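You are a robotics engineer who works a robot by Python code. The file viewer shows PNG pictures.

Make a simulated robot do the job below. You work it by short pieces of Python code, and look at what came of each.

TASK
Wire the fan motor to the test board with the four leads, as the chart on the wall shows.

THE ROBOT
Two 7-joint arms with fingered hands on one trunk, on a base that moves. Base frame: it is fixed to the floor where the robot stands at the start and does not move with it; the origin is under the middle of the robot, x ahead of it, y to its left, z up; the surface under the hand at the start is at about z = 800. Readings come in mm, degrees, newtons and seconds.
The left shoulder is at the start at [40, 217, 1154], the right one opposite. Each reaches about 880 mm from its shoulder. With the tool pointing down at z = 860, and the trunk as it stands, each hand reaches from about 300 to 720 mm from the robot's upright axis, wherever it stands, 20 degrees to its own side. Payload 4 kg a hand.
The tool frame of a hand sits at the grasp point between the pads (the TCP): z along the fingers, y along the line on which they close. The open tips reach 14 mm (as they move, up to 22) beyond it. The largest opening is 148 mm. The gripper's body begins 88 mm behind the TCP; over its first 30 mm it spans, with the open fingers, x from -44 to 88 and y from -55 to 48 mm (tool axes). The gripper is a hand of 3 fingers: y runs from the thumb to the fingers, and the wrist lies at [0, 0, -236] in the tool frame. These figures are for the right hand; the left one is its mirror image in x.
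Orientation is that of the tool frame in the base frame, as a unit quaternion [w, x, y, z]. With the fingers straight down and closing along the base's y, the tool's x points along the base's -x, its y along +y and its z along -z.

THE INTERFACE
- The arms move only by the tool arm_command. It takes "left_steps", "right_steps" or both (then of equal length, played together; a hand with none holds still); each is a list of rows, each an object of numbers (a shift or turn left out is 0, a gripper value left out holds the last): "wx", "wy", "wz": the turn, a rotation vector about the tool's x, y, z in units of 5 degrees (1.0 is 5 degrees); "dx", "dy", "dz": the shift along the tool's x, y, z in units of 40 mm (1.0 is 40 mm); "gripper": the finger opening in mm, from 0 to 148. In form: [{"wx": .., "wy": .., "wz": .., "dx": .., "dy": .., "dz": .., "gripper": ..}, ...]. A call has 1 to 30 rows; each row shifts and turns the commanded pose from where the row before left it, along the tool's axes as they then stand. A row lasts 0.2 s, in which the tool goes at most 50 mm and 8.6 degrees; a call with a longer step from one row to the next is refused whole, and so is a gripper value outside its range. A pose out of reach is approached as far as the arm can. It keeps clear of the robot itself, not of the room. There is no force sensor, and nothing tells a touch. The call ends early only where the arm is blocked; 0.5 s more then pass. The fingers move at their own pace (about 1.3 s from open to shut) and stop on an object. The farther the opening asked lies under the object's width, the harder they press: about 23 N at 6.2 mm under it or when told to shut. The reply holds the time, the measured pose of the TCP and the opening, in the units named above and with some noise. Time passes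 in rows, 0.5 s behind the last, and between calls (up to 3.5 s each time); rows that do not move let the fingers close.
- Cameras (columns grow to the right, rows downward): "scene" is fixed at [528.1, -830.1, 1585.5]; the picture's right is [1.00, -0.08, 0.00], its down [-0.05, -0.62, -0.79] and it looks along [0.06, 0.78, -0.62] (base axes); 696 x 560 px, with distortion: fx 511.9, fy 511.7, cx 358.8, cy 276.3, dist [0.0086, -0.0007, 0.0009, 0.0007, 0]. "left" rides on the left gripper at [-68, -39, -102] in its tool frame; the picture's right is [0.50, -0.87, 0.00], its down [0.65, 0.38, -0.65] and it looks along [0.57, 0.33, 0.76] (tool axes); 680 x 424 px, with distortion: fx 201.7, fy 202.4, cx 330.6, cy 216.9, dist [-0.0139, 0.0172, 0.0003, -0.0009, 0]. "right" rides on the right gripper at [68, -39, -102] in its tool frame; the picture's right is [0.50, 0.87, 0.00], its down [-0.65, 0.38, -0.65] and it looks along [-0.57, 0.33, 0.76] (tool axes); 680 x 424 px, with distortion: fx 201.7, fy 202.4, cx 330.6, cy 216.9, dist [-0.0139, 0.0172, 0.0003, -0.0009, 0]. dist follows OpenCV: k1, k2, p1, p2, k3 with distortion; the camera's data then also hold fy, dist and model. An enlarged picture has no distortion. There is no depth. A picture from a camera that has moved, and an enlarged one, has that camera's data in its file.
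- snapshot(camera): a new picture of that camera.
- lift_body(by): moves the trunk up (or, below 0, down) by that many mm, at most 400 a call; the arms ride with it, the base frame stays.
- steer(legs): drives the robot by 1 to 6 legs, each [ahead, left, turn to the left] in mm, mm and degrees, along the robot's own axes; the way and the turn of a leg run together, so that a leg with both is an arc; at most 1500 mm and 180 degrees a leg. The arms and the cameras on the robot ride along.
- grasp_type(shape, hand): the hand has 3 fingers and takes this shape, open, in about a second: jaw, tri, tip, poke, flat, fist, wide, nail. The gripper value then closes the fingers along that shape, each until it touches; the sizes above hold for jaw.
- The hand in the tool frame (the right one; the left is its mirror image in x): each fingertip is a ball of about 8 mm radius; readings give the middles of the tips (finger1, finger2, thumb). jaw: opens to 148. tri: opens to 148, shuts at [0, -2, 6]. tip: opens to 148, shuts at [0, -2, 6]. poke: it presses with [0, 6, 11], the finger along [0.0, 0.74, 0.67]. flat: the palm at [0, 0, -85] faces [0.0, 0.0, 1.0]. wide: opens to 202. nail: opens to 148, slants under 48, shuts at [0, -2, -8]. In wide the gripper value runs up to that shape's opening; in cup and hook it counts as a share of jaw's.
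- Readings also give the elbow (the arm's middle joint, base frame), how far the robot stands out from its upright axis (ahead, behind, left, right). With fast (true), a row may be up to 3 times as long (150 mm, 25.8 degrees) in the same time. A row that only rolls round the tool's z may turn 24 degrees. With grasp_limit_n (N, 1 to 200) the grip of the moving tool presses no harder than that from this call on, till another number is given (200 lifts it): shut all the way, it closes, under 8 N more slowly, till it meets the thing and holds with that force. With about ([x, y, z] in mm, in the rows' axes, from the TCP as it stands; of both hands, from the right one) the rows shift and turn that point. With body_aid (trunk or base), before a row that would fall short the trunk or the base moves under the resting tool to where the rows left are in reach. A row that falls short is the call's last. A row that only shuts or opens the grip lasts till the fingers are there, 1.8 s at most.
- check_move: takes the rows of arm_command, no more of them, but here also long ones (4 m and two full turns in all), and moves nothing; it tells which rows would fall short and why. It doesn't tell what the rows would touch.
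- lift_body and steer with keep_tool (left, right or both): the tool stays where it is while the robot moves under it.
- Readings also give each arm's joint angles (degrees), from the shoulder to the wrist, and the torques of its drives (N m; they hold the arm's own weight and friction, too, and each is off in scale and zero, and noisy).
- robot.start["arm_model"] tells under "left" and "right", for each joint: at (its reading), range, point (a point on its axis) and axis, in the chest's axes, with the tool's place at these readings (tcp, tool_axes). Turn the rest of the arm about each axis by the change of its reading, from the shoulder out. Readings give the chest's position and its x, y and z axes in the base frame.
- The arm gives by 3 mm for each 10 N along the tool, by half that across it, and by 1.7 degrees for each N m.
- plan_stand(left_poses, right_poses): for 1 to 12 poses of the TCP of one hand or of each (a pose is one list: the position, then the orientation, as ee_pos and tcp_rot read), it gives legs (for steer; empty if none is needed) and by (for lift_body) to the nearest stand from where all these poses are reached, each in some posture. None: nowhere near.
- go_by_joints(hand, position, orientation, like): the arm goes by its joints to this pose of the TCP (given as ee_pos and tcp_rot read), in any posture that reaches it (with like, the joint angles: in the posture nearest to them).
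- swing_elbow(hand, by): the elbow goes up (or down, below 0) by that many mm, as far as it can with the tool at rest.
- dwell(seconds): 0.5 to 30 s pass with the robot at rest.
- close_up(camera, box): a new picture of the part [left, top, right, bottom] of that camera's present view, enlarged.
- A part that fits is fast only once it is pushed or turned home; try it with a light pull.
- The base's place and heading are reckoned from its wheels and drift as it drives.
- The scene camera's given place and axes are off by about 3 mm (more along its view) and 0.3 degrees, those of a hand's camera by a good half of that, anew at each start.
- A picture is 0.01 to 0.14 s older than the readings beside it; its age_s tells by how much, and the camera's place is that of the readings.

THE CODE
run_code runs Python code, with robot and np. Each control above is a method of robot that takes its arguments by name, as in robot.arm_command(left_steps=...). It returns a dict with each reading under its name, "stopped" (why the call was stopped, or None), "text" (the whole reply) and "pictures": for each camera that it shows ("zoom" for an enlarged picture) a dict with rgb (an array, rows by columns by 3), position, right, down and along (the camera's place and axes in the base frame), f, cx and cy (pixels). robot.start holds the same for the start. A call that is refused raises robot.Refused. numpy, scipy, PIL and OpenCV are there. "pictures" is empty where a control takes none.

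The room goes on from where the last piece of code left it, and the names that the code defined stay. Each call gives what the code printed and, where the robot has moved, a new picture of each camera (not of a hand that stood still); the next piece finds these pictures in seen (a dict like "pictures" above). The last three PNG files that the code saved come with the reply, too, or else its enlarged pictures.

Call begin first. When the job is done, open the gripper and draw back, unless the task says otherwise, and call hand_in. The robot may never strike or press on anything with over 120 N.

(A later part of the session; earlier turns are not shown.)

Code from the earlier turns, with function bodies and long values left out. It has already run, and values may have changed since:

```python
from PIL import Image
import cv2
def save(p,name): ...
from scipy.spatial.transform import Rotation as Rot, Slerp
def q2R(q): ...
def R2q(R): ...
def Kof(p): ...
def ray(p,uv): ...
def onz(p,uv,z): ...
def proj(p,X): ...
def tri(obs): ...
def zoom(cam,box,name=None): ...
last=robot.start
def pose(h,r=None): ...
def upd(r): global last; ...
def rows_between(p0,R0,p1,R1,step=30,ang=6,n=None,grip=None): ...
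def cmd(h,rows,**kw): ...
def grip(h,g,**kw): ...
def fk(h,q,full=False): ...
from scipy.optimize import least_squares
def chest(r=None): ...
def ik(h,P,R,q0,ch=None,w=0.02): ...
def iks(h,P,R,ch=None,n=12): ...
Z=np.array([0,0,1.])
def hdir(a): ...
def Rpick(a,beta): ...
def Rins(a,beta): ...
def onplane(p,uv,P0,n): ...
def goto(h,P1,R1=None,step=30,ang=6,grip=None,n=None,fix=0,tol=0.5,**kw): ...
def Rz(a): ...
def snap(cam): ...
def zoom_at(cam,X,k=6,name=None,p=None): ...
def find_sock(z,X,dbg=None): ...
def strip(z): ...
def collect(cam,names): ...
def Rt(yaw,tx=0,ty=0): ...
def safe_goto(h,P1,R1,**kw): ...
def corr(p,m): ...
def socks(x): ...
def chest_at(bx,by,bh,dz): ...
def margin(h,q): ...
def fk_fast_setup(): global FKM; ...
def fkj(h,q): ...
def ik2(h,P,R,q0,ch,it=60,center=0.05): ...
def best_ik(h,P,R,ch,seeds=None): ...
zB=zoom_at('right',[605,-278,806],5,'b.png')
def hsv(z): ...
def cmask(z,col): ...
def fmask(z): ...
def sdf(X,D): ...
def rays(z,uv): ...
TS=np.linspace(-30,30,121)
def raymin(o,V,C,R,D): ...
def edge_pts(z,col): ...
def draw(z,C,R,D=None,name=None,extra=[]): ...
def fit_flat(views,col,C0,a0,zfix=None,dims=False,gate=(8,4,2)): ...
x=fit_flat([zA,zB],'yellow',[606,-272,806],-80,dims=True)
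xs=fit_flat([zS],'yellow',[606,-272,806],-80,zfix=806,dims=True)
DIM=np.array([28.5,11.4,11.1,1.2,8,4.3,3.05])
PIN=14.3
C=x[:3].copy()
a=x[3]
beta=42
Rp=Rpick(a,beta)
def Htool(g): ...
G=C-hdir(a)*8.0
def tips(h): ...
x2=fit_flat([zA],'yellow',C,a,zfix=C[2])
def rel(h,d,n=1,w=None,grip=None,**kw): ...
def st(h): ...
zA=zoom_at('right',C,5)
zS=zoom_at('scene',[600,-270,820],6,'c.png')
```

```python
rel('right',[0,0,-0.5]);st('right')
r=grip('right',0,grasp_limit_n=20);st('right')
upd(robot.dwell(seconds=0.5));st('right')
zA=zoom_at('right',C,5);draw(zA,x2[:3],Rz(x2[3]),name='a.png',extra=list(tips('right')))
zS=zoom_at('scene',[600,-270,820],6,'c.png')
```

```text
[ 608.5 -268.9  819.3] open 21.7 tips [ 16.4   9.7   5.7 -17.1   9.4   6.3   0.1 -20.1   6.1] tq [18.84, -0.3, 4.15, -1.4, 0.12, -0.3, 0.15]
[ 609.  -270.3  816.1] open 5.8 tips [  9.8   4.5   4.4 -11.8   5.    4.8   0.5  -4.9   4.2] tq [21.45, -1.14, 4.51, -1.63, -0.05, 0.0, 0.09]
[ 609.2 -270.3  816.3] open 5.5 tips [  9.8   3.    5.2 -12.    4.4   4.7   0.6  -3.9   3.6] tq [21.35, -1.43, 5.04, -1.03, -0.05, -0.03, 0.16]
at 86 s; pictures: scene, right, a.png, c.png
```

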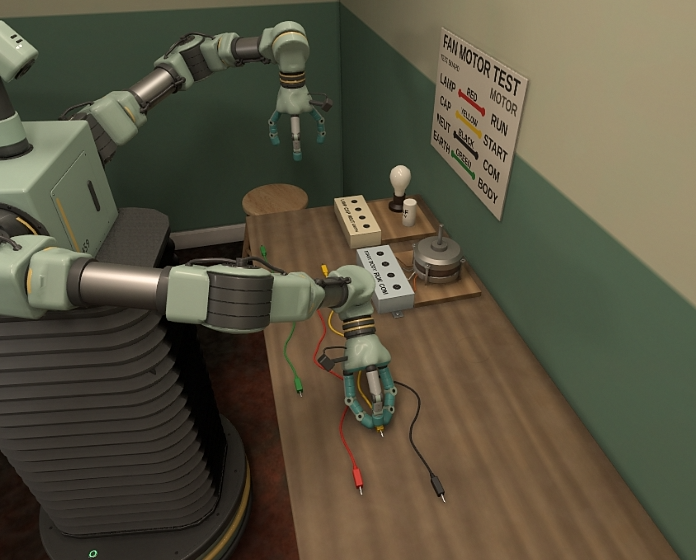

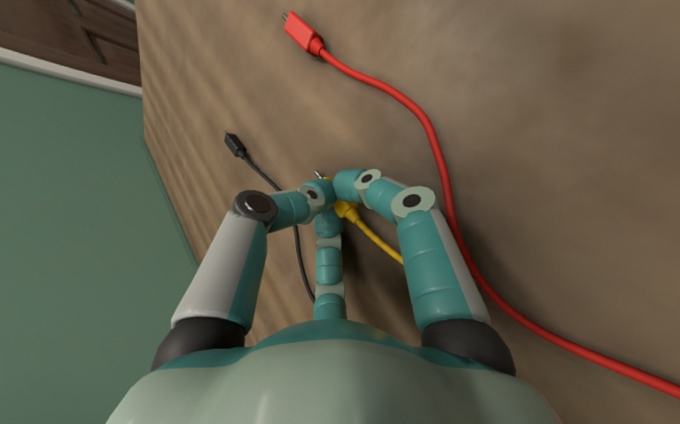

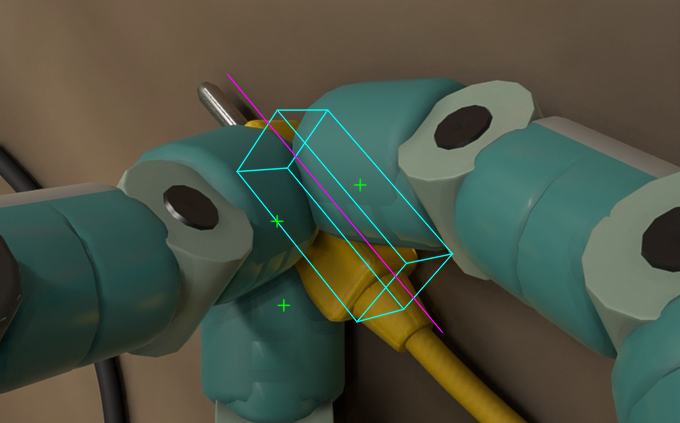

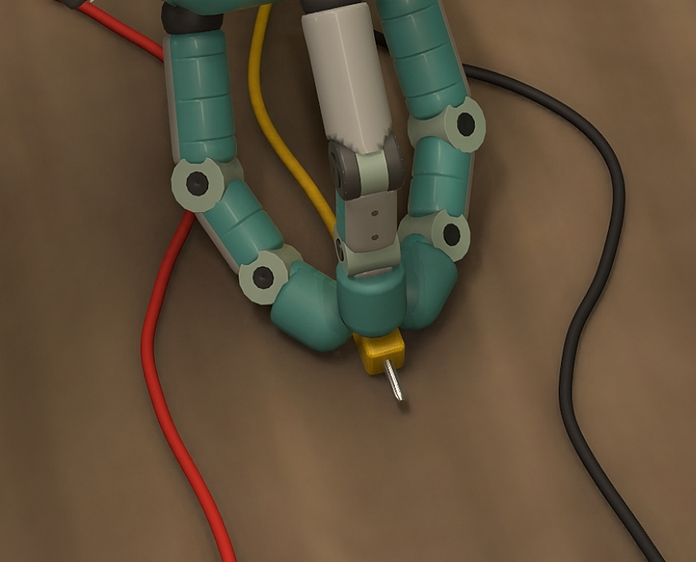

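```python
rel('right',[0,0,25],n=5);st('right')
P,R=pose('right')
zA=zoom_at('right',P+R@[0,5,10],5,'a.png')
zS=zoom_at('scene',P,6,'c.png')
```

```text
[ 608.3 -271.   840.9] open 5.2 tips [ 10.1   3.2   4.8 -12.2   5.4   5.7   0.9  -2.8   3.1] tq [23.01, -1.11, 4.66, -1.98, -0.2, 0.2, 0.05]
at 88 s; pictures: scene, right, a.png, c.png
```

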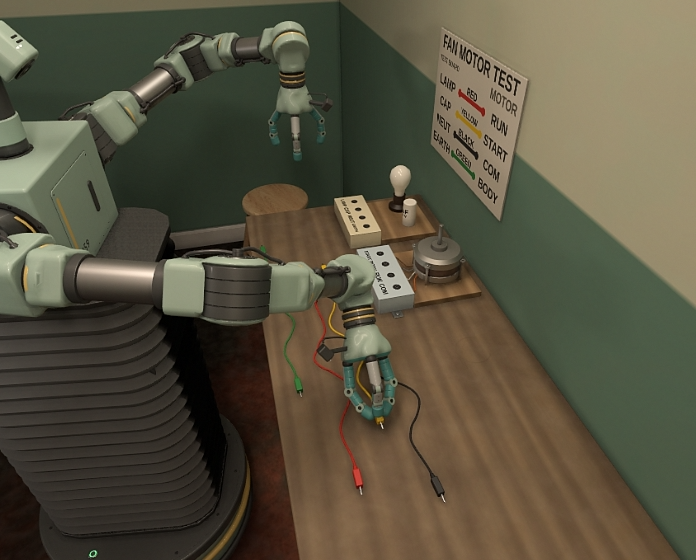

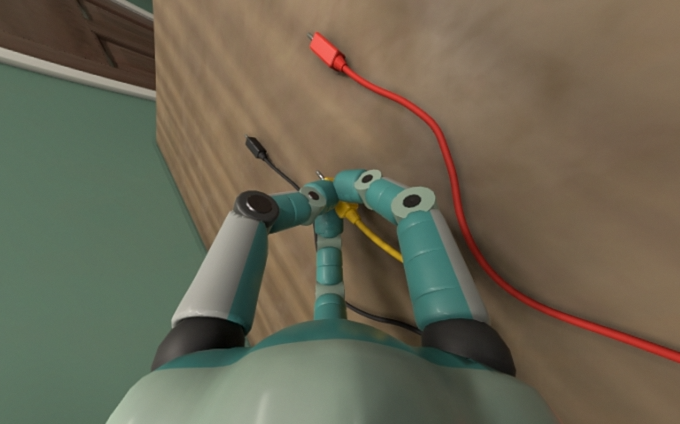

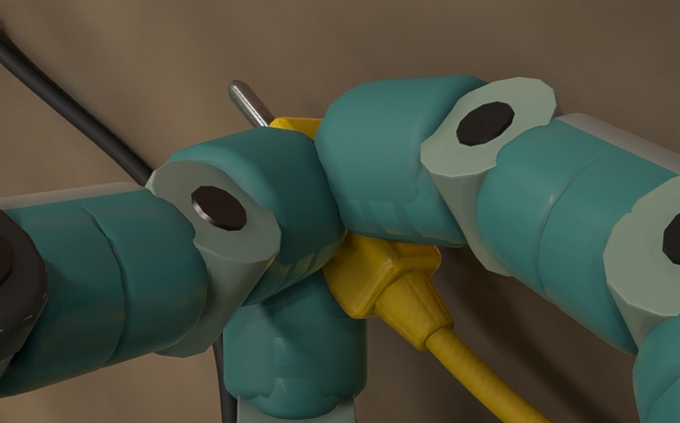

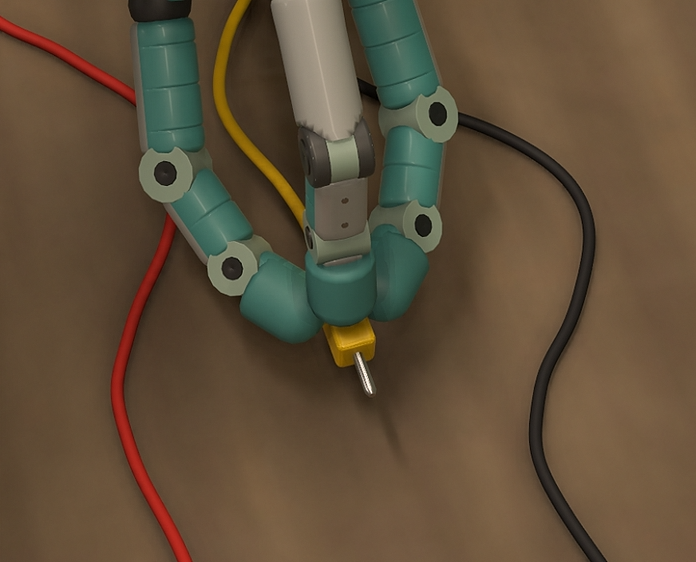

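```python
def shifted(z,d):
    q=dict(z);q['position']=np.array(z['position'])+d;return q
def fit6(views,col,C0,R0,tipsuv=None,gate=(6,3,1.5),prior=(0.02,0.02),free=None,quiet=False):
    # views: pictures; tipsuv: centre of the pin's round end per view; free: views whose position may shift
    E=[(np.array(z['position']),rays(z,edge_pts(z,col))) for z in views]
    free=free or []
    x=np.zeros(6+3*len(free))
    def un(x):
        offs=[np.zeros(3)]*len(views)
        for k,i in enumerate(free): offs[i]=x[6+3*k:9+3*k]
        return C0+x[:3],R0@Rot.from_rotvec(np.radians(x[3:6])).as_matrix(),offs
    for g in gate:
        C,R,offs=un(x);sel=[]
        for (o,V),of in zip(E,offs):
            if len(V)==0: sel.append(V);continue
            d,X=raymin(o+of,V,C,R,DIM);sel.append(V[(np.abs(d)<g)&(X[:,0]>-DIM[0]/2-DIM[4]+1.5)])
        def f(x):
            C,R,offs=un(x);res=[raymin(o+of,V,C,R,DIM)[0] for (o,_),V,of in zip(E,sel,offs) if len(V)]
            for z,uv,of in zip(views,tipsuv or [],offs):
                if uv is None: continue
                o,v=ray(z,uv);d=C+R[:,0]*(DIM[0]/2+PIN-1.5)-o-of;res+=[(d-v*(d@v))]*15
            return np.concatenate(res+[x[:3]*prior[0],x[3:6]*prior[1],x[6:]*0.05])
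        s=least_squares(f,x,loss='soft_l1',f_scale=0.3);x=s.x
    C,R,offs=un(x)
    if not quiet: print('n',[len(v) for v in sel],'rms %.2f'%np.sqrt(np.mean(s.fun**2)),'dx',x)
    return C,R,offs
def inhand(h,C,Rg):
    P,R=pose(h);c=R.T@(C-P);r=R.T@Rg
    print('in hand: centre',c,'axis',np.round(r[:,0],3).tolist(),'beta %.1f'%np.degrees(np.arctan2(-r[1,0],r[2,0])),'top',np.round(r[:,2],2).tolist(),'tip',c+r[:,0]*(DIM[0]/2+PIN))
    return c,r
Cg,Rg,offs=fit6([zA,shifted(zS,C-xs[:3])],'yellow',C+Z*25,Rz(a),[(238,89),(370,389)],free=[1])
c_h,r_h=inhand('right',Cg,Rg)
draw(zA,Cg,Rg,name='a.png');draw(shifted(zS,C-xs[:3]+offs[1]),Cg,Rg,name='c.png');
```

```text
n [58, 39] rms 0.30 dx [ 2.2  0.1 -0.5 -1.4  3.5  1.2  0.5  4.2 -3.7]
in hand: centre [-1.8  6.  11.8] axis [-0.015, -0.623, 0.782] beta 38.5 top [-0.03, -0.78, -0.62] tip [ -2.2 -11.8  34.1]
at 88 s; pictures: a.png, c.png
```

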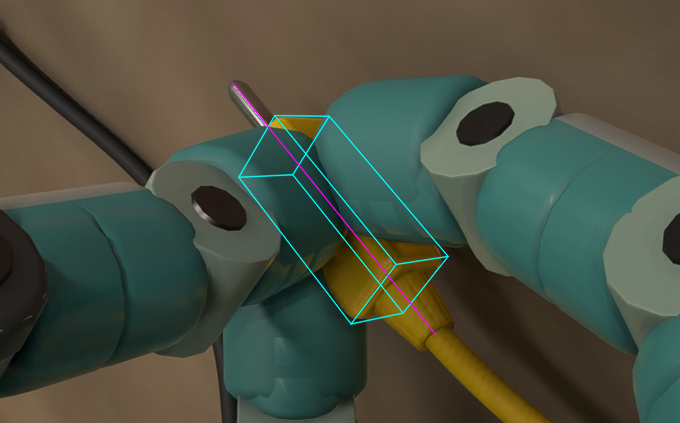

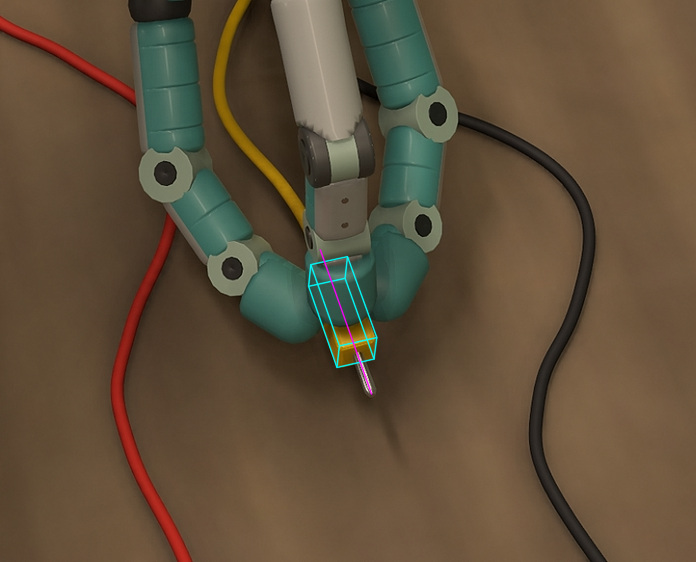

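```python
upd(robot.dwell(seconds=10));st('right')
P,R=pose('right')
zA2=zoom_at('right',P+R@[0,5,10],5)
draw(zA2,P+R@c_h,R@r_h,name='a.png');
print(zA['cx'],zA['cy'],zA2['cx'],zA2['cy'])
```

```text
[ 608.5 -270.7  840.9] open 4.4 tips [ 10.1   3.2   4.8 -11.5   5.1   5.3  -0.1  -4.2   3.9] tq [22.4, -0.86, 4.1, -1.84, -0.38, 0.1, 0.11]
302.5 313.3 302.5 315.8
at 98 s; pictures: scene, a.png
```

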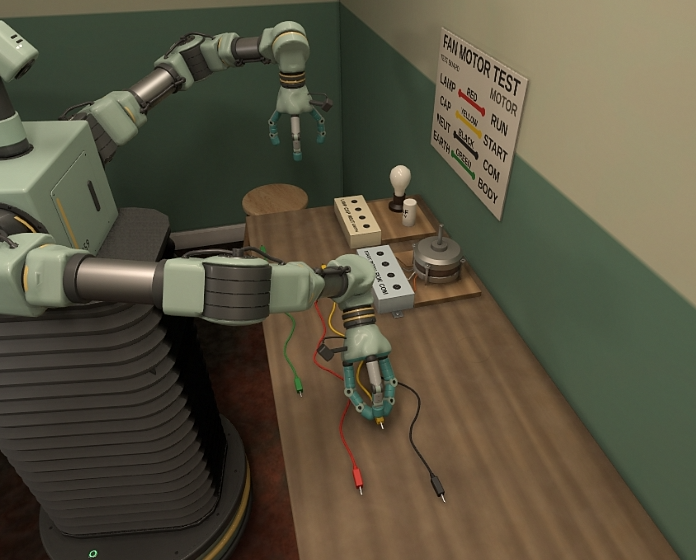

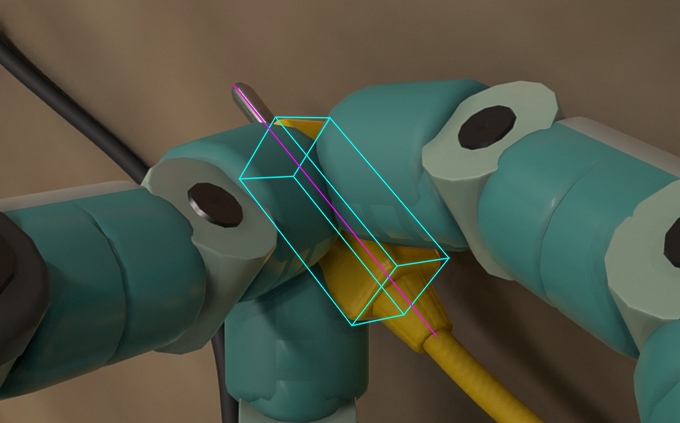

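```python
rel('right',[0,0,-23],n=5);st('right')
r=grip('right',24);st('right')
rel('right',[0,0,8],n=2);st('right')
zA=zoom_at('right',C,5);x2=fit_flat([zA],'yellow',C+[2,0,0],a,zfix=C[2]);draw(zA,x2[:3],Rz(x2[3]),name='a.png',extra=list(tips('right')))
print(tips('right'))
```

```text
[ 609.  -269.5  818. ] open 4.4 tips [ 10.1   3.2   4.8 -11.5   5.1   5.3  -0.1  -4.2   3.9] tq [21.76, -1.36, 4.95, -1.88, -0.33, -0.04, 0.15]
[ 610.9 -269.3  819.9] open 23.2 tips [ 17.2   8.9   5.9 -18.5   9.    6.7  -0.1 -18.4   5.7] tq [20.33, -0.64, 4.54, -1.12, 0.09, -0.03, 0.06]
[ 609.6 -269.2  826.6] open 23.9 tips [ 16.9  10.5   6.  -17.7  10.1   6.2  -0.1 -18.4   5.7] tq [22.54, -0.62, 4.47, -2.13, -0.28, 0.16, 0.08]
fit [611.94, -276.55, 804.01, -78.7, 28.5, 11.4, 11.1, 1.2, 8.0, 4.3, 3.05] n [149] rms 0.45
[[ 592.6 -269.7  814.7]
 [ 626.7 -263.9  815.1]
 [ 612.6 -285.5  836.5]]
at 102 s; pictures: scene, right, a.png
```

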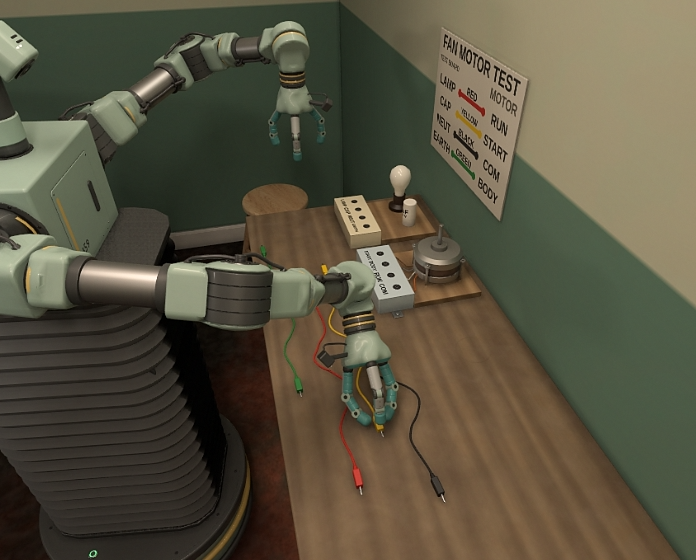

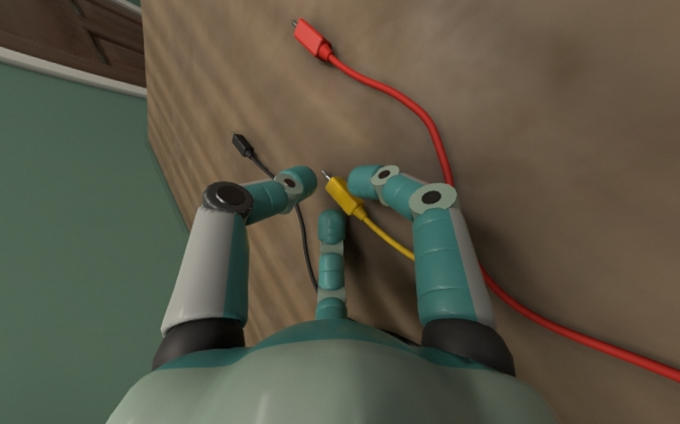

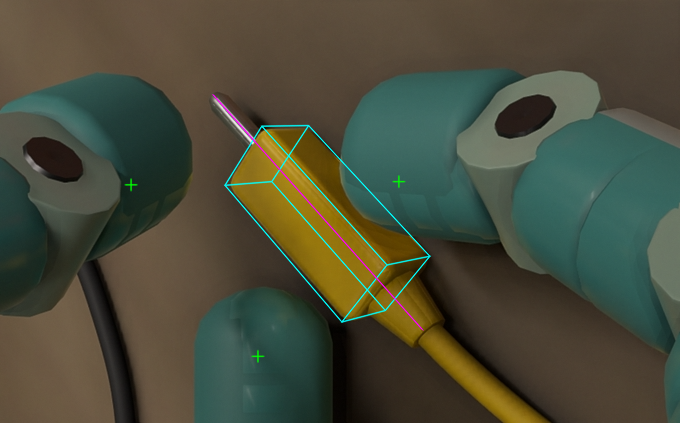

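```python
C=x2[:3].copy();a=x2[3]
t=tips('right');mid=t[:2].mean(0);G=C-hdir(a)*10.5
d=G-mid;d[2]=0;print(d)
rel('right',d);rel('right',[0,0,-6.5],n=3);st('right')
grip('right',15);st('right')
rel('right',[0,0,-3.5],n=2);st('right')
grip('right',0);st('right')
upd(robot.dwell(seconds=0.5));st('right')
rel('right',[0,0,25],n=5);st('right')
P,R=pose('right')
zA=zoom_at('right',P+R@[0,5,10],5,'a.png')
zS=zoom_at('scene',P,6,'c.png')
upd(robot.dwell(seconds=10));st('right')
P,R=pose('right')
zA2=zoom_at('right',P+R@[0,5,10],5,'b.png')
```

```text
[0.2 0.5 0. ]
[ 611.2 -270.3  820.4] open 23.9 tips [ 16.7  10.4   6.6 -17.7  10.1   6.2  -0.1 -18.4   5.7] tq [21.62, -0.84, 4.54, -2.1, -0.31, -0.05, 0.11]
[ 611.2 -270.3  820.4] open 17.9 tips [ 12.    2.1   2.1 -10.7   1.5   1.7   0.5  -5.1  -0.5] tq [22.1, -0.56, 4.81, -1.76, -0.32, 0.01, 0.13]
[ 610.5 -268.1  816.6] open 18.0 tips [ 12.    2.1   2.1 -11.1   2.3   2.8  -0.5  -7.7   0.8] tq [22.02, -1.17, 4.8, -1.66, -0.37, 0.07, 0.07]
[ 610.5 -268.1  816.6] open 18.1 tips [ 12.    2.1   2.1 -11.2   1.1   1.7   0.2  -4.6  -1.2] tq [22.36, -1.14, 4.49, -1.58, -0.27, 0.07, 0.08]
[ 610.5 -268.1  816.7] open 17.8 tips [ 12.    2.1   2.1 -10.9  -0.1   2.1   0.1  -4.5  -1. ] tq [22.54, -0.25, 4.77, -2.01, -0.37, 0.03, 0.13]
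[ 608.6 -268.6  841.9] open 7.6 tips [ 10.3   6.1   6.6 -10.6   5.3   6.1   0.5  -9.7   6.2] tq [22.86, -1.12, 4.91, -2.56, -0.28, 0.12, 0.0]
[ 608.8 -268.7  841.7] open 0.1 tips [ 4.9  2.7  6.3 -5.3  2.7  5.7 -0.1 -5.7  6.5] tq [22.21, -0.68, 4.29, -1.92, -0.26, 0.09, 0.05]
at 118 s; pictures: scene, right, a.png, c.png, b.png
```

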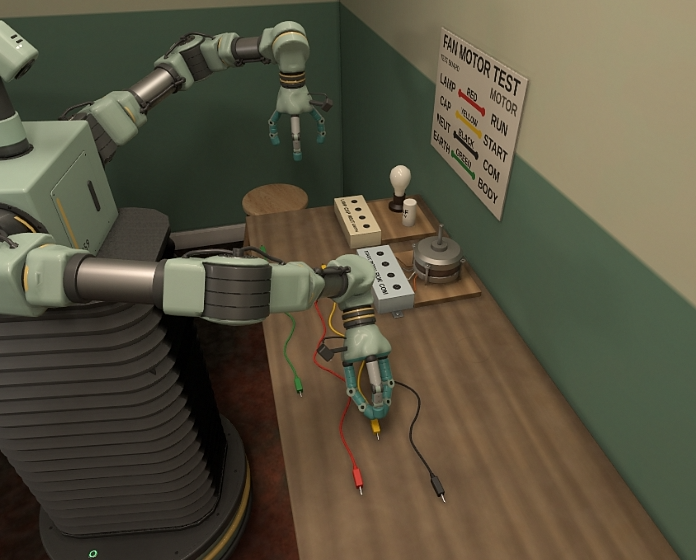

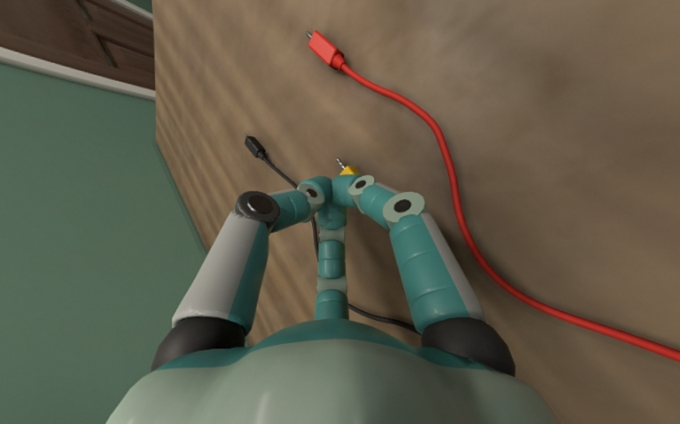

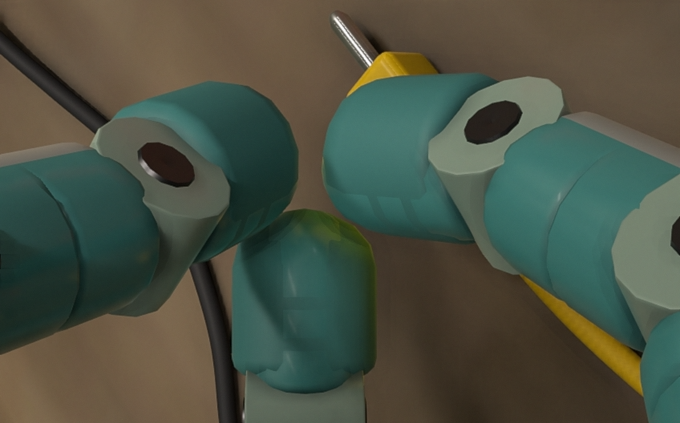

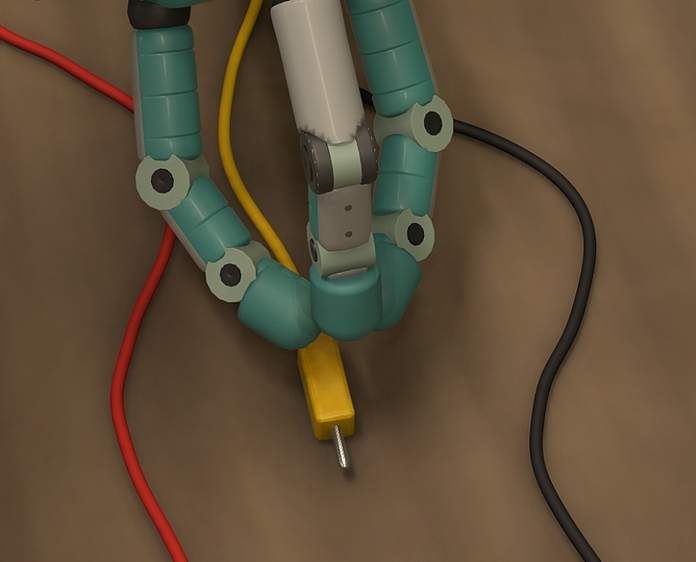

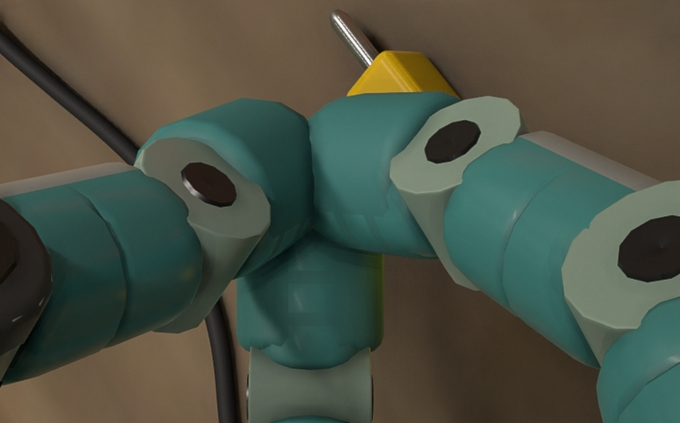

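```python
grip('right',24);rel('right',[0,0,-14],n=3);st('right')
zA=zoom_at('right',C,5);x2=fit_flat([zA],'yellow',C,a,zfix=C[2]);draw(zA,x2[:3],Rz(x2[3]),name='a.png',extra=list(tips('right')))
C=x2[:3].copy();a=x2[3]
t=tips('right');mid=t[:2].mean(0);G=C-hdir(a)*10.0
d=G-mid;d[2]=0;print(d,mid)
P,R=pose('right');dz=813.0-P[2]
rel('right',d);rel('right',[0,0,dz],n=5);st('right');print(tips('right'))
grip('right',0);st('right')
upd(robot.dwell(seconds=0.5));st('right')
rel('right',[0,0,28],n=6);st('right')
P,R=pose('right')
zA=zoom_at('right',P+R@[0,5,10],5,'a.png')
zS=zoom_at('scene',P,6,'c.png')
upd(robot.dwell(seconds=10));st('right')
P,R=pose('right')
zA2=zoom_at('right',P+R@[0,5,10],5,'b.png')
```

```text
[ 610.9 -269.4  827.3] open 24.6 tips [ 17.5  10.5   5.5 -17.6  10.7   6.   -0.1 -19.6   6.5] tq [21.58, -0.88, 4.44, -2.1, -0.34, -0.05, 0.15]
fit [607.39, -280.86, 804.01, -84.93, 28.5, 11.4, 11.1, 1.2, 8.0, 4.3, 3.05] n [122] rms 0.18
[-4.  -4.3  0. ] [ 610.5 -266.6  815.6]
[ 605.1 -271.5  816. ] open 24.7 tips [ 17.1   7.2   5.1 -17.5   6.2   5.5  -0.1 -19.6   6.5] tq [17.04, 0.3, 3.88, -1.41, 0.38, -0.34, 0.14]
[[ 588.2 -273.5  807.1]
 [ 622.4 -268.3  807.8]
 [ 608.3 -289.1  826.3]]
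[ 606.5 -273.3  815.9] open 10.1 tips [ 11.1   3.    4.  -10.7   3.    4.1   0.2  -6.3   2.7] tq [19.06, -1.3, 4.25, -0.9, 0.37, -0.13, -0.01]
[ 606.5 -273.2  816. ] open 9.2 tips [ 11.1   3.    4.  -10.7   3.    4.1   0.2  -6.3   2.7] tq [19.23, -1.48, 4.25, -1.25, 0.45, -0.17, 0.11]
[ 605.6 -272.9  840.7] open 9.3 tips [ 11.2   4.2   3.3 -11.3   4.3   4.3   0.   -4.5   2.8] tq [22.63, -0.71, 5.25, -2.66, -0.29, 0.07, 0.07]
[ 605.8 -272.7  840.8] open 8.4 tips [ 11.2   4.2   3.3 -11.3   4.3   4.3   0.5  -5.3   2.7] tq [22.17, -1.14, 5.02, -1.88, -0.29, 0.12, 0.07]
at 137 s; pictures: scene, right, a.png, c.png, b.png
```

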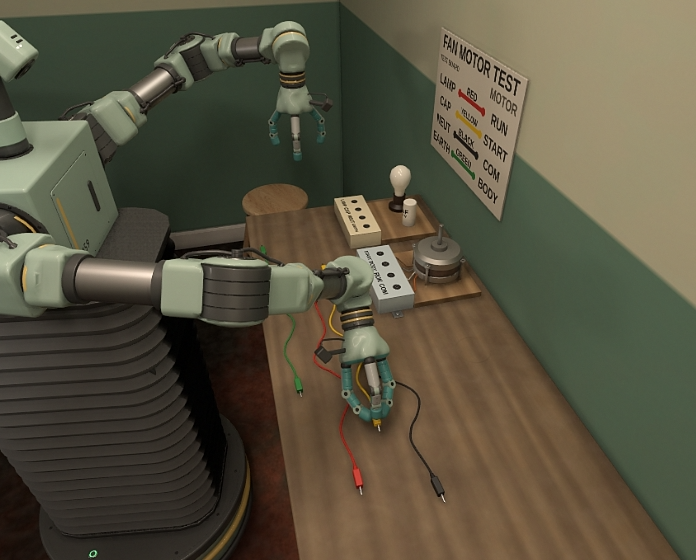

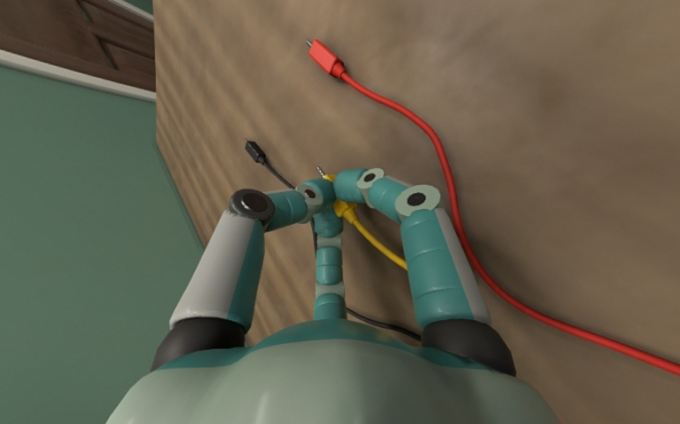

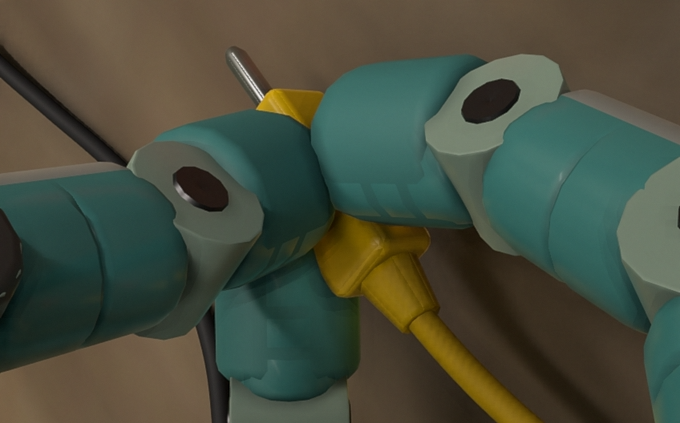

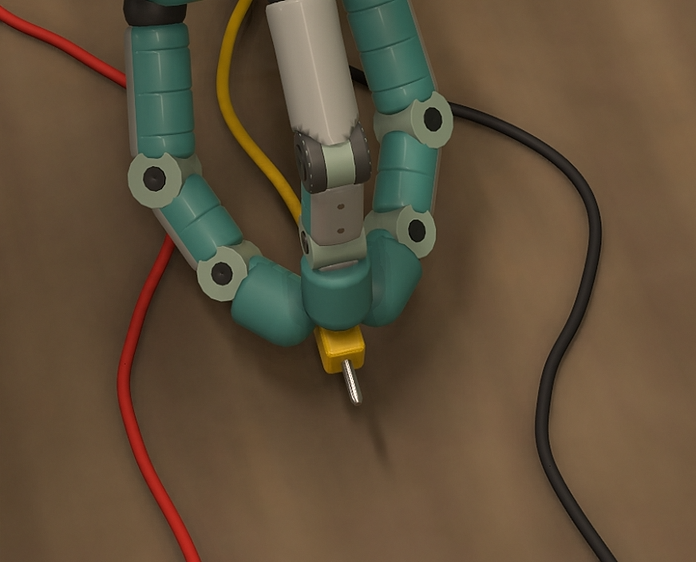

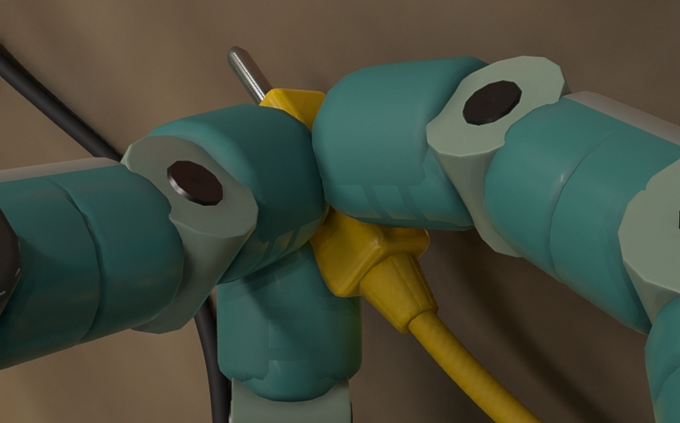

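```python
dS=np.array([608.79,-275.48,804.01])-xs[:3]
Cg,Rg,offs=fit6([zA2,shifted(zS,dS)],'yellow',P+R@c_h,R@r_h,[(237,56),(354,398)],free=[1])
c_h,r_h=inhand('right',Cg,Rg)
HOLD={'right':(c_h,r_h)}
print('tips in plug frame',(tips('right')-Cg)@Rg)
draw(zA2,Cg,Rg,name='a.png');draw(shifted(zS,dS+offs[1]),Cg,Rg,name='c.png');
RpL=Rpick(97,42)
for tgt in ([527,175,850],[527,178,812]):
    o=best_ik('left',np.array(tgt)-RpL@Htool(24),RpL,chest())
    for m,q,pts in o[:3]: print(tgt,m,q,pts[3],pts[5])
rows=rows_between(*pose('left'),np.array([527,175,870.]),RpL,n=30)
print(robot.check_move(left_steps=rows)['text'])
```

```text
n [75, 42] rms 0.35 dx [-0.9 -3.3 -0.2 -0.4  0.2 -4.7  1.6  3.  -3.5]
in hand: centre [-0.3  4.1 14.2] axis [0.067, -0.621, 0.781] beta 38.5 top [-0.04, -0.78, -0.62] tip [  1.6 -13.6  36.5]
tips in plug frame [[ -7.8 -12.3   6.3]
 [ -8.6  10.2   6.4]
 [ -3.1  -1.5  14.5]]
[527, 175, 850] 23.04684573496813 [  93.     2.  -124.    68.8  139.5 -133.4   30. ] [ 405.9  204.9 1150.4] [ 548.     3.4 1019.1]
[527, 175, 850] 21.847787614288606 [  93.5    1.6 -125.2   68.9 -136.9  131.9  112.5] [ 405.8  202.9 1153.4] [ 548.     3.5 1019.1]
[527, 175, 850] 20.499297031389418 [  94.1    1.1 -126.5   68.9 -134.7  130.2  113.6] [ 405.6  200.5 1156.7] [ 548.     3.5 1019.1]
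[527, 178, 812] 24.90533021718646 [  87.3    2.  -122.1   65.5  134.  -132.8   29.3] [ 404.4  204.9 1115.4] [548.    6.4 981.1]
[527, 178, 812] 21.787390071775235 [  88.7    1.1 -125.2   65.5 -138.5  129.2  114.1] [ 404.8  200.  1122.8] [548.    6.5 981.1]
[527, 178, 812] 20.53388578211549 [  89.3    0.7 -126.5   65.5 -136.5  127.7  115. ] [ 404.9  197.9 1125.6] [548.1   6.5 981.1]
left hand would fall short: row 14, 15, 16, 17, 18, 19, 20, 21, 22, 23, 24, 25, 26, 27, 28, 29, 30 (row 14: joint 3, 7 at its end (1 is at the shoulder); short by 4.0 mm and 2.0 degrees; another posture of the arm reaches the last pose; with body_aid the robot looks for a place from which the rows are in reach)
left fingertips at the last pose, as now bent (base frame): [[477.0, 152.0, 843.0], [586.0, 166.0, 843.0], [523.0, 222.0, 913.0]]
at 137 s; pictures: scene, a.png, c.png
```

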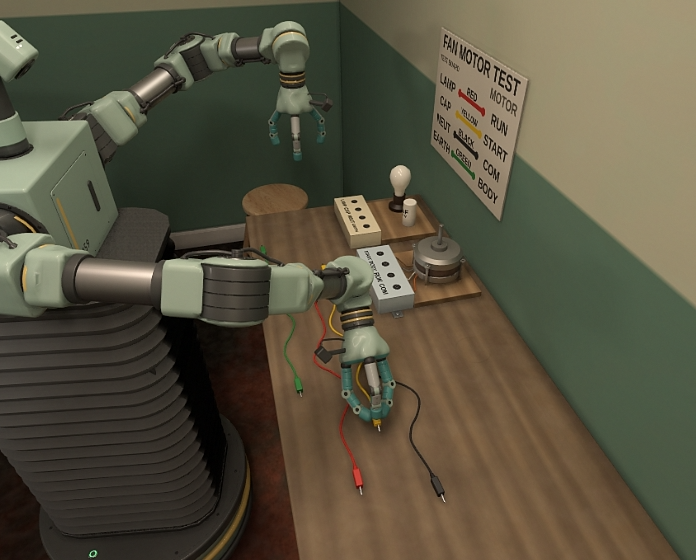

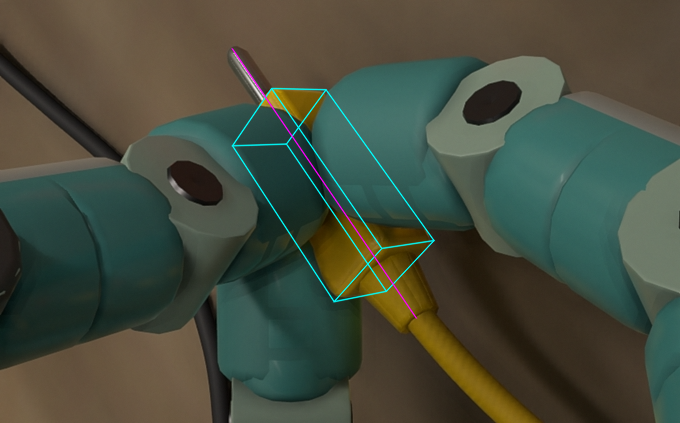

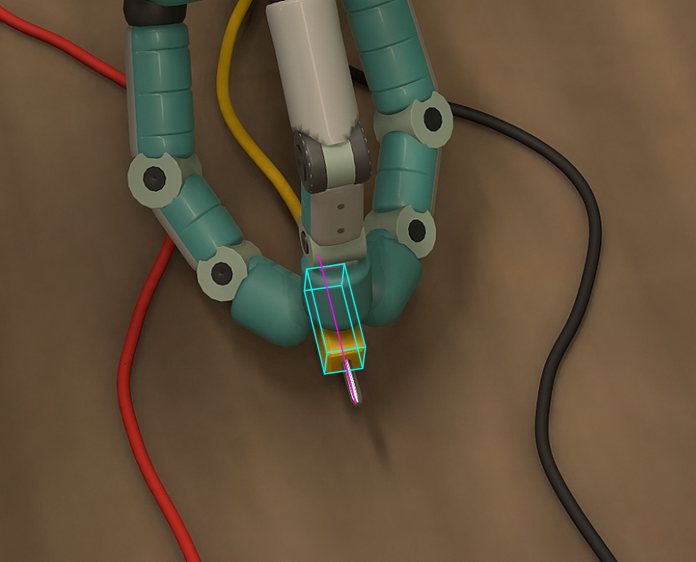

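```python
def path_rows(h,wps,pt=np.zeros(3),step=25,ang=5,grip=None):
    # wps: list of (position of tool point pt, R)
    P0,R0=pose(h);X0=P0+R0@pt;rows=[];Pp,Rp_=P0,R0
    for X1,R1 in wps:
        X1=np.array(X1,float);rv=Rot.from_matrix(R0.T@R1).as_rotvec()
        n=int(max(1,np.ceil(np.linalg.norm(X1-X0)/step),np.ceil(np.degrees(np.linalg.norm(rv))/ang)))
        for i in range(1,n+1):
            Ri=R0@Rot.from_rotvec(rv*i/n).as_matrix();Pi=X0+(X1-X0)*i/n-Ri@pt
            rows+=rows_between(Pp,Rp_,Pi,Ri,n=1,grip=grip);Pp,Rp_=Pi,Ri
        X0,R0=X1,R1
    return rows
def check(h,wps,pt=np.zeros(3)):
    for k in (1,1.5,2,3,4,6):
        rows=path_rows(h,wps,pt,step=40*k,ang=8*k)
        if len(rows)<=30: break
    t=robot.check_move(**{h+'_steps':rows})['text']
    ok=t.startswith('every row')
    if not ok: print('NOT OK (%d rows)'%len(rows),t)
    return ok
def go(h,wps,pt=np.zeros(3),chk=True,**kw):
    if chk and not check(h,wps,pt): return False
    r=cmd(h,path_rows(h,wps,pt,**kw));P,R=pose(h)
    print(h,'pt at',P+R@pt,'err',P+R@pt-np.array(wps[-1][0]),'ang %.2f'%np.degrees(Rot.from_matrix(R.T@wps[-1][1]).magnitude()),'q',np.array(last[h+'_joint angles']))
    return not r.get('stopped')
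def tipH(h): c,r=HOLD[h];return c+r[:,0]*(DIM[0]/2+PIN)
P,R=pose('right')
go('right',[([600,-270,870],R),([595,-200,880],Rins(100,38.5))],tipH('right'))
st('right')
```

```text
right pt at [ 594.5 -201.8  881.9] err [-0.5 -1.8  1.9] ang 0.34 q [ 79.8  37.3 -75.7  56.  -95.8 104.8  64. ]
[ 598.1 -213.6  918.9] open 8.8 tips [ 11.2   4.2   3.3 -10.7   3.5   4.2   0.5  -5.3   2.7] tq [21.02, 0.77, 5.97, 0.49, 0.6, 0.16, 0.14]
at 142 s; pictures: scene, right
```

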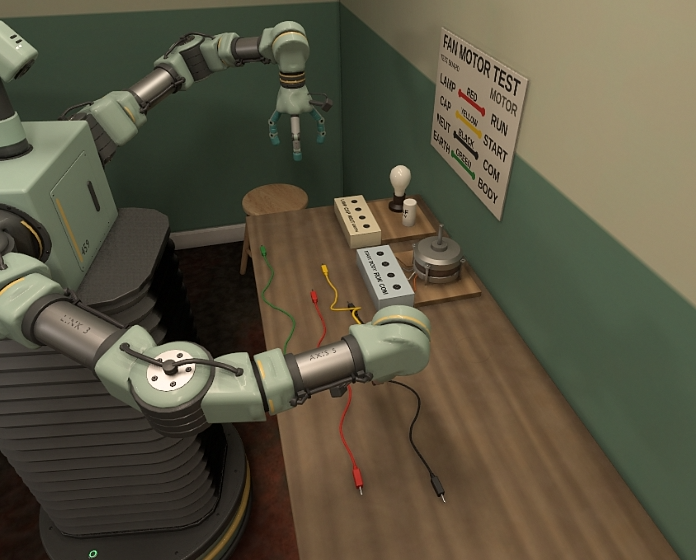

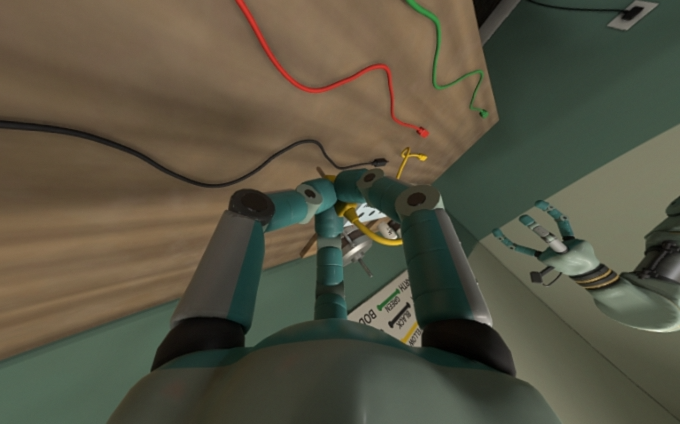

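```python
RpL=Rpick(97,42)
ok=go('left',[([500,330,1020],Rt(90)),([520,260,980],Rt(187)),([530,200,930],RpL)],grip=24)
zs=zoom('scene',[230,200,480,400],'a.png')
```

```text
left pt at [531.8 200.6 928.5] err [ 1.8  0.6 -1.5] ang 0.35 q [ 101.     6.9 -122.8   76.  -139.6  138.6  107. ]
at 154 s; pictures: scene, left, a.png
```

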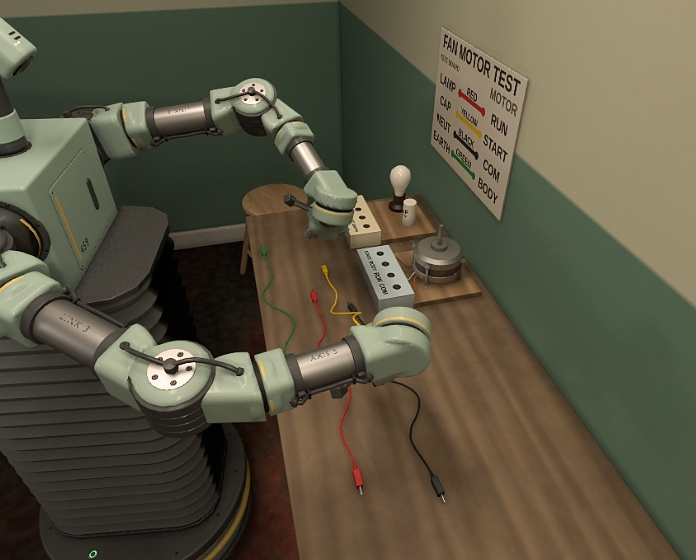

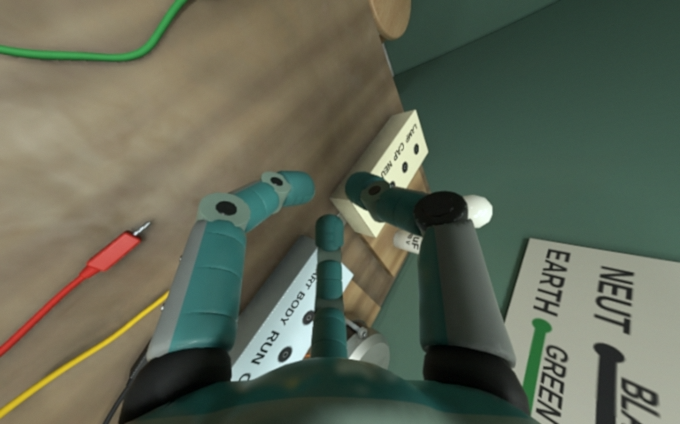

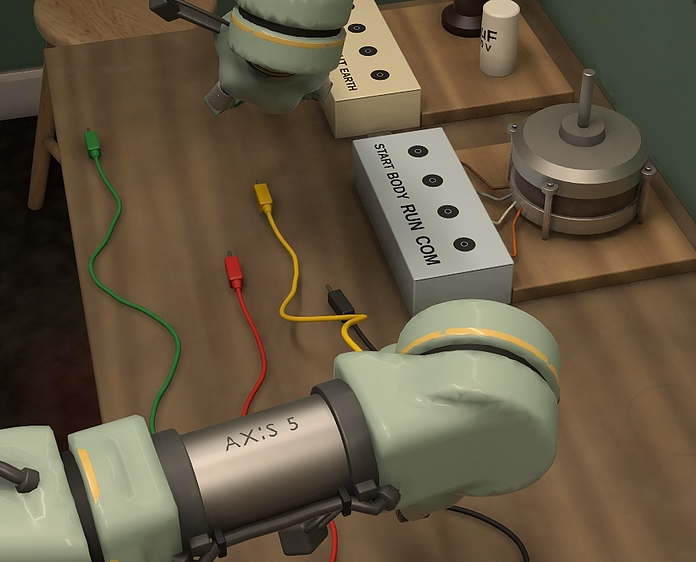

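```python
def measure_flat(h,col,C,a,beta=42,offs=((30,55,62),(-22,28,38))):
    Rp=Rpick(a,beta);side=Rp[:,0]*(-1 if h=='right' else 1);vs=[]
    for s_,b_,u_ in offs:
        assert go(h,[(C+side*s_-hdir(a)*b_+Z*u_,Rp)],Htool(24),grip=24)
        upd(robot.dwell(seconds=0.5))
        vs.append(zoom_at(h,C+hdir(a)*3,5))
    x=fit_flat(vs,col,C,a,gate=(12,8,4,2))
    draw(vs[0],x[:3],Rz(x[3]),name='a.png');draw(vs[1],x[:3],Rz(x[3]),name='b.png')
    return x,vs
x,vs=measure_flat('left','yellow',np.array([528,190,807.]),97)
```

```text
left pt at [564.9 137.8 868.8] err [ 0.4 -1.3 -0.2] ang 0.09 q [  92.4   -6.2 -125.1   51.9 -138.9  135.2  100.2]
left pt at [509.3 160.1 848.2] err [-0.3  0.6  3.2] ang 0.13 q [  92.2    2.4 -121.7   74.4 -141.1  136.2  115.5]
fit [529.62, 185.81, 808.93, 99.76, 28.5, 11.4, 11.1, 1.2, 8.0, 4.3, 3.05] n [124, 116] rms 0.53
at 157 s; pictures: scene, left, a.png, b.png
```

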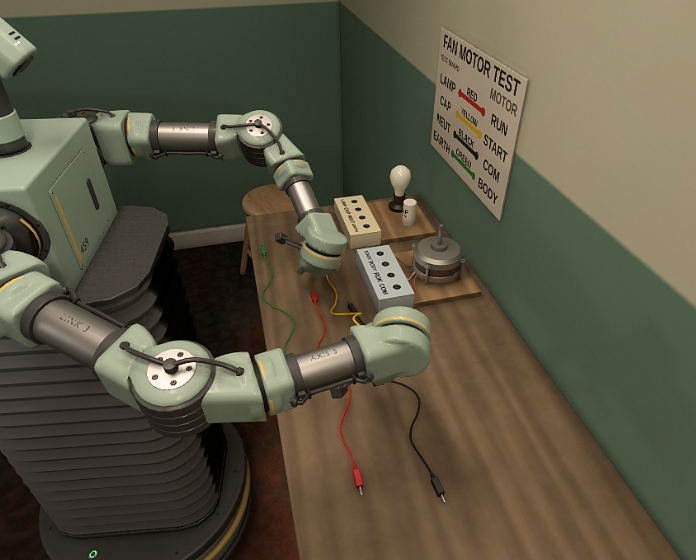

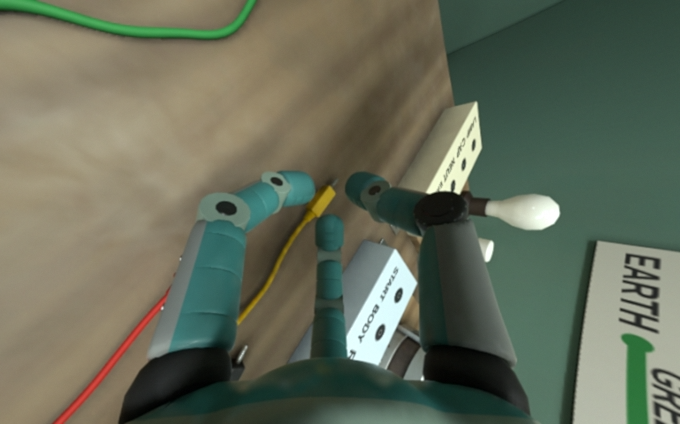

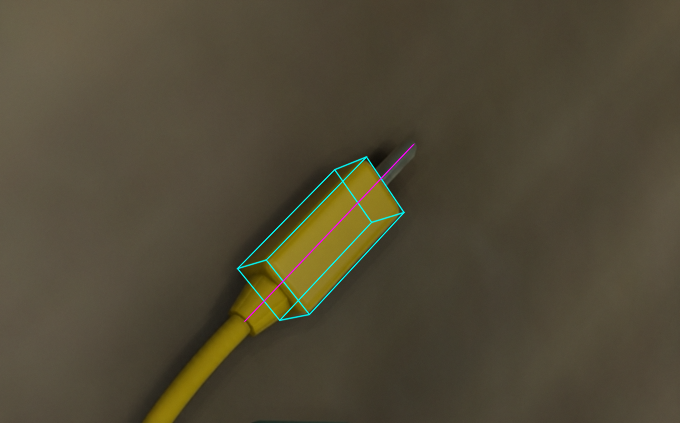

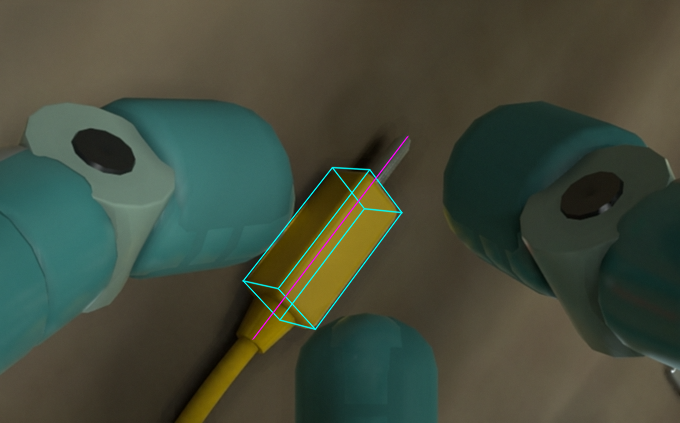

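```python
def hover(h,col,x,beta=42,back=10.0,up=14):
    C=x[:3].copy();a=x[3];Rp=Rpick(a,beta);G=C-hdir(a)*back
    assert go(h,[(G+Z*(up+16),Rp),(G+Z*up,Rp)],Htool(24),step=10)
    for k in range(3):
        upd(robot.dwell(seconds=0.5))
        z=zoom_at(h,C,5);x2=fit_flat([z],col,C,a,zfix=C[2]);C=x2[:3].copy()
        mid=tips(h)[:2].mean(0);d=C-hdir(a)*back-mid;d[2]=0
        print('offset along, across',round(d@hdir(a),1),round(d@hdir(a+90),1),'height',round(mid[2]-C[2],1))
        if np.linalg.norm(d)<1.0 or k==2: break
        rel(h,d*0.8)
    draw(z,x2[:3],Rz(x2[3]),name='a.png',extra=list(tips(h)))
    return x2
x2=hover('left','yellow',x)
st('left')
```

```text
left pt at [531.5 176.6 822. ] err [ 0.1  0.7 -0.9] ang 0.26 q [  88.5    1.6 -123.1   64.1 -141.   133.   112.2]
fit [528.79, 185.99, 808.93, 100.4, 28.5, 11.4, 11.1, 1.2, 8.0, 4.3, 3.05] n [113] rms 0.26
offset along, across -0.7 1.1 height 12.8
fit [528.96, 185.07, 808.93, 100.29, 28.5, 11.4, 11.1, 1.2, 8.0, 4.3, 3.05] n [115] rms 0.41
offset along, across -0.9 -0.5 height 11.3
fit [528.94, 185.08, 808.93, 100.21, 28.5, 11.4, 11.1, 1.2, 8.0, 4.3, 3.05] n [115] rms 0.33
offset along, across -0.9 0.0 height 10.9
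[530.1 177.8 831.5] open 23.8 tips [-16.6  10.1   6.4  16.9   9.6   6.5  -0.2 -20.    5.3] tq [21.39, -0.77, 4.95, -1.17, -0.15, 0.42, -0.09]
at 161 s; pictures: scene, left, a.png
```

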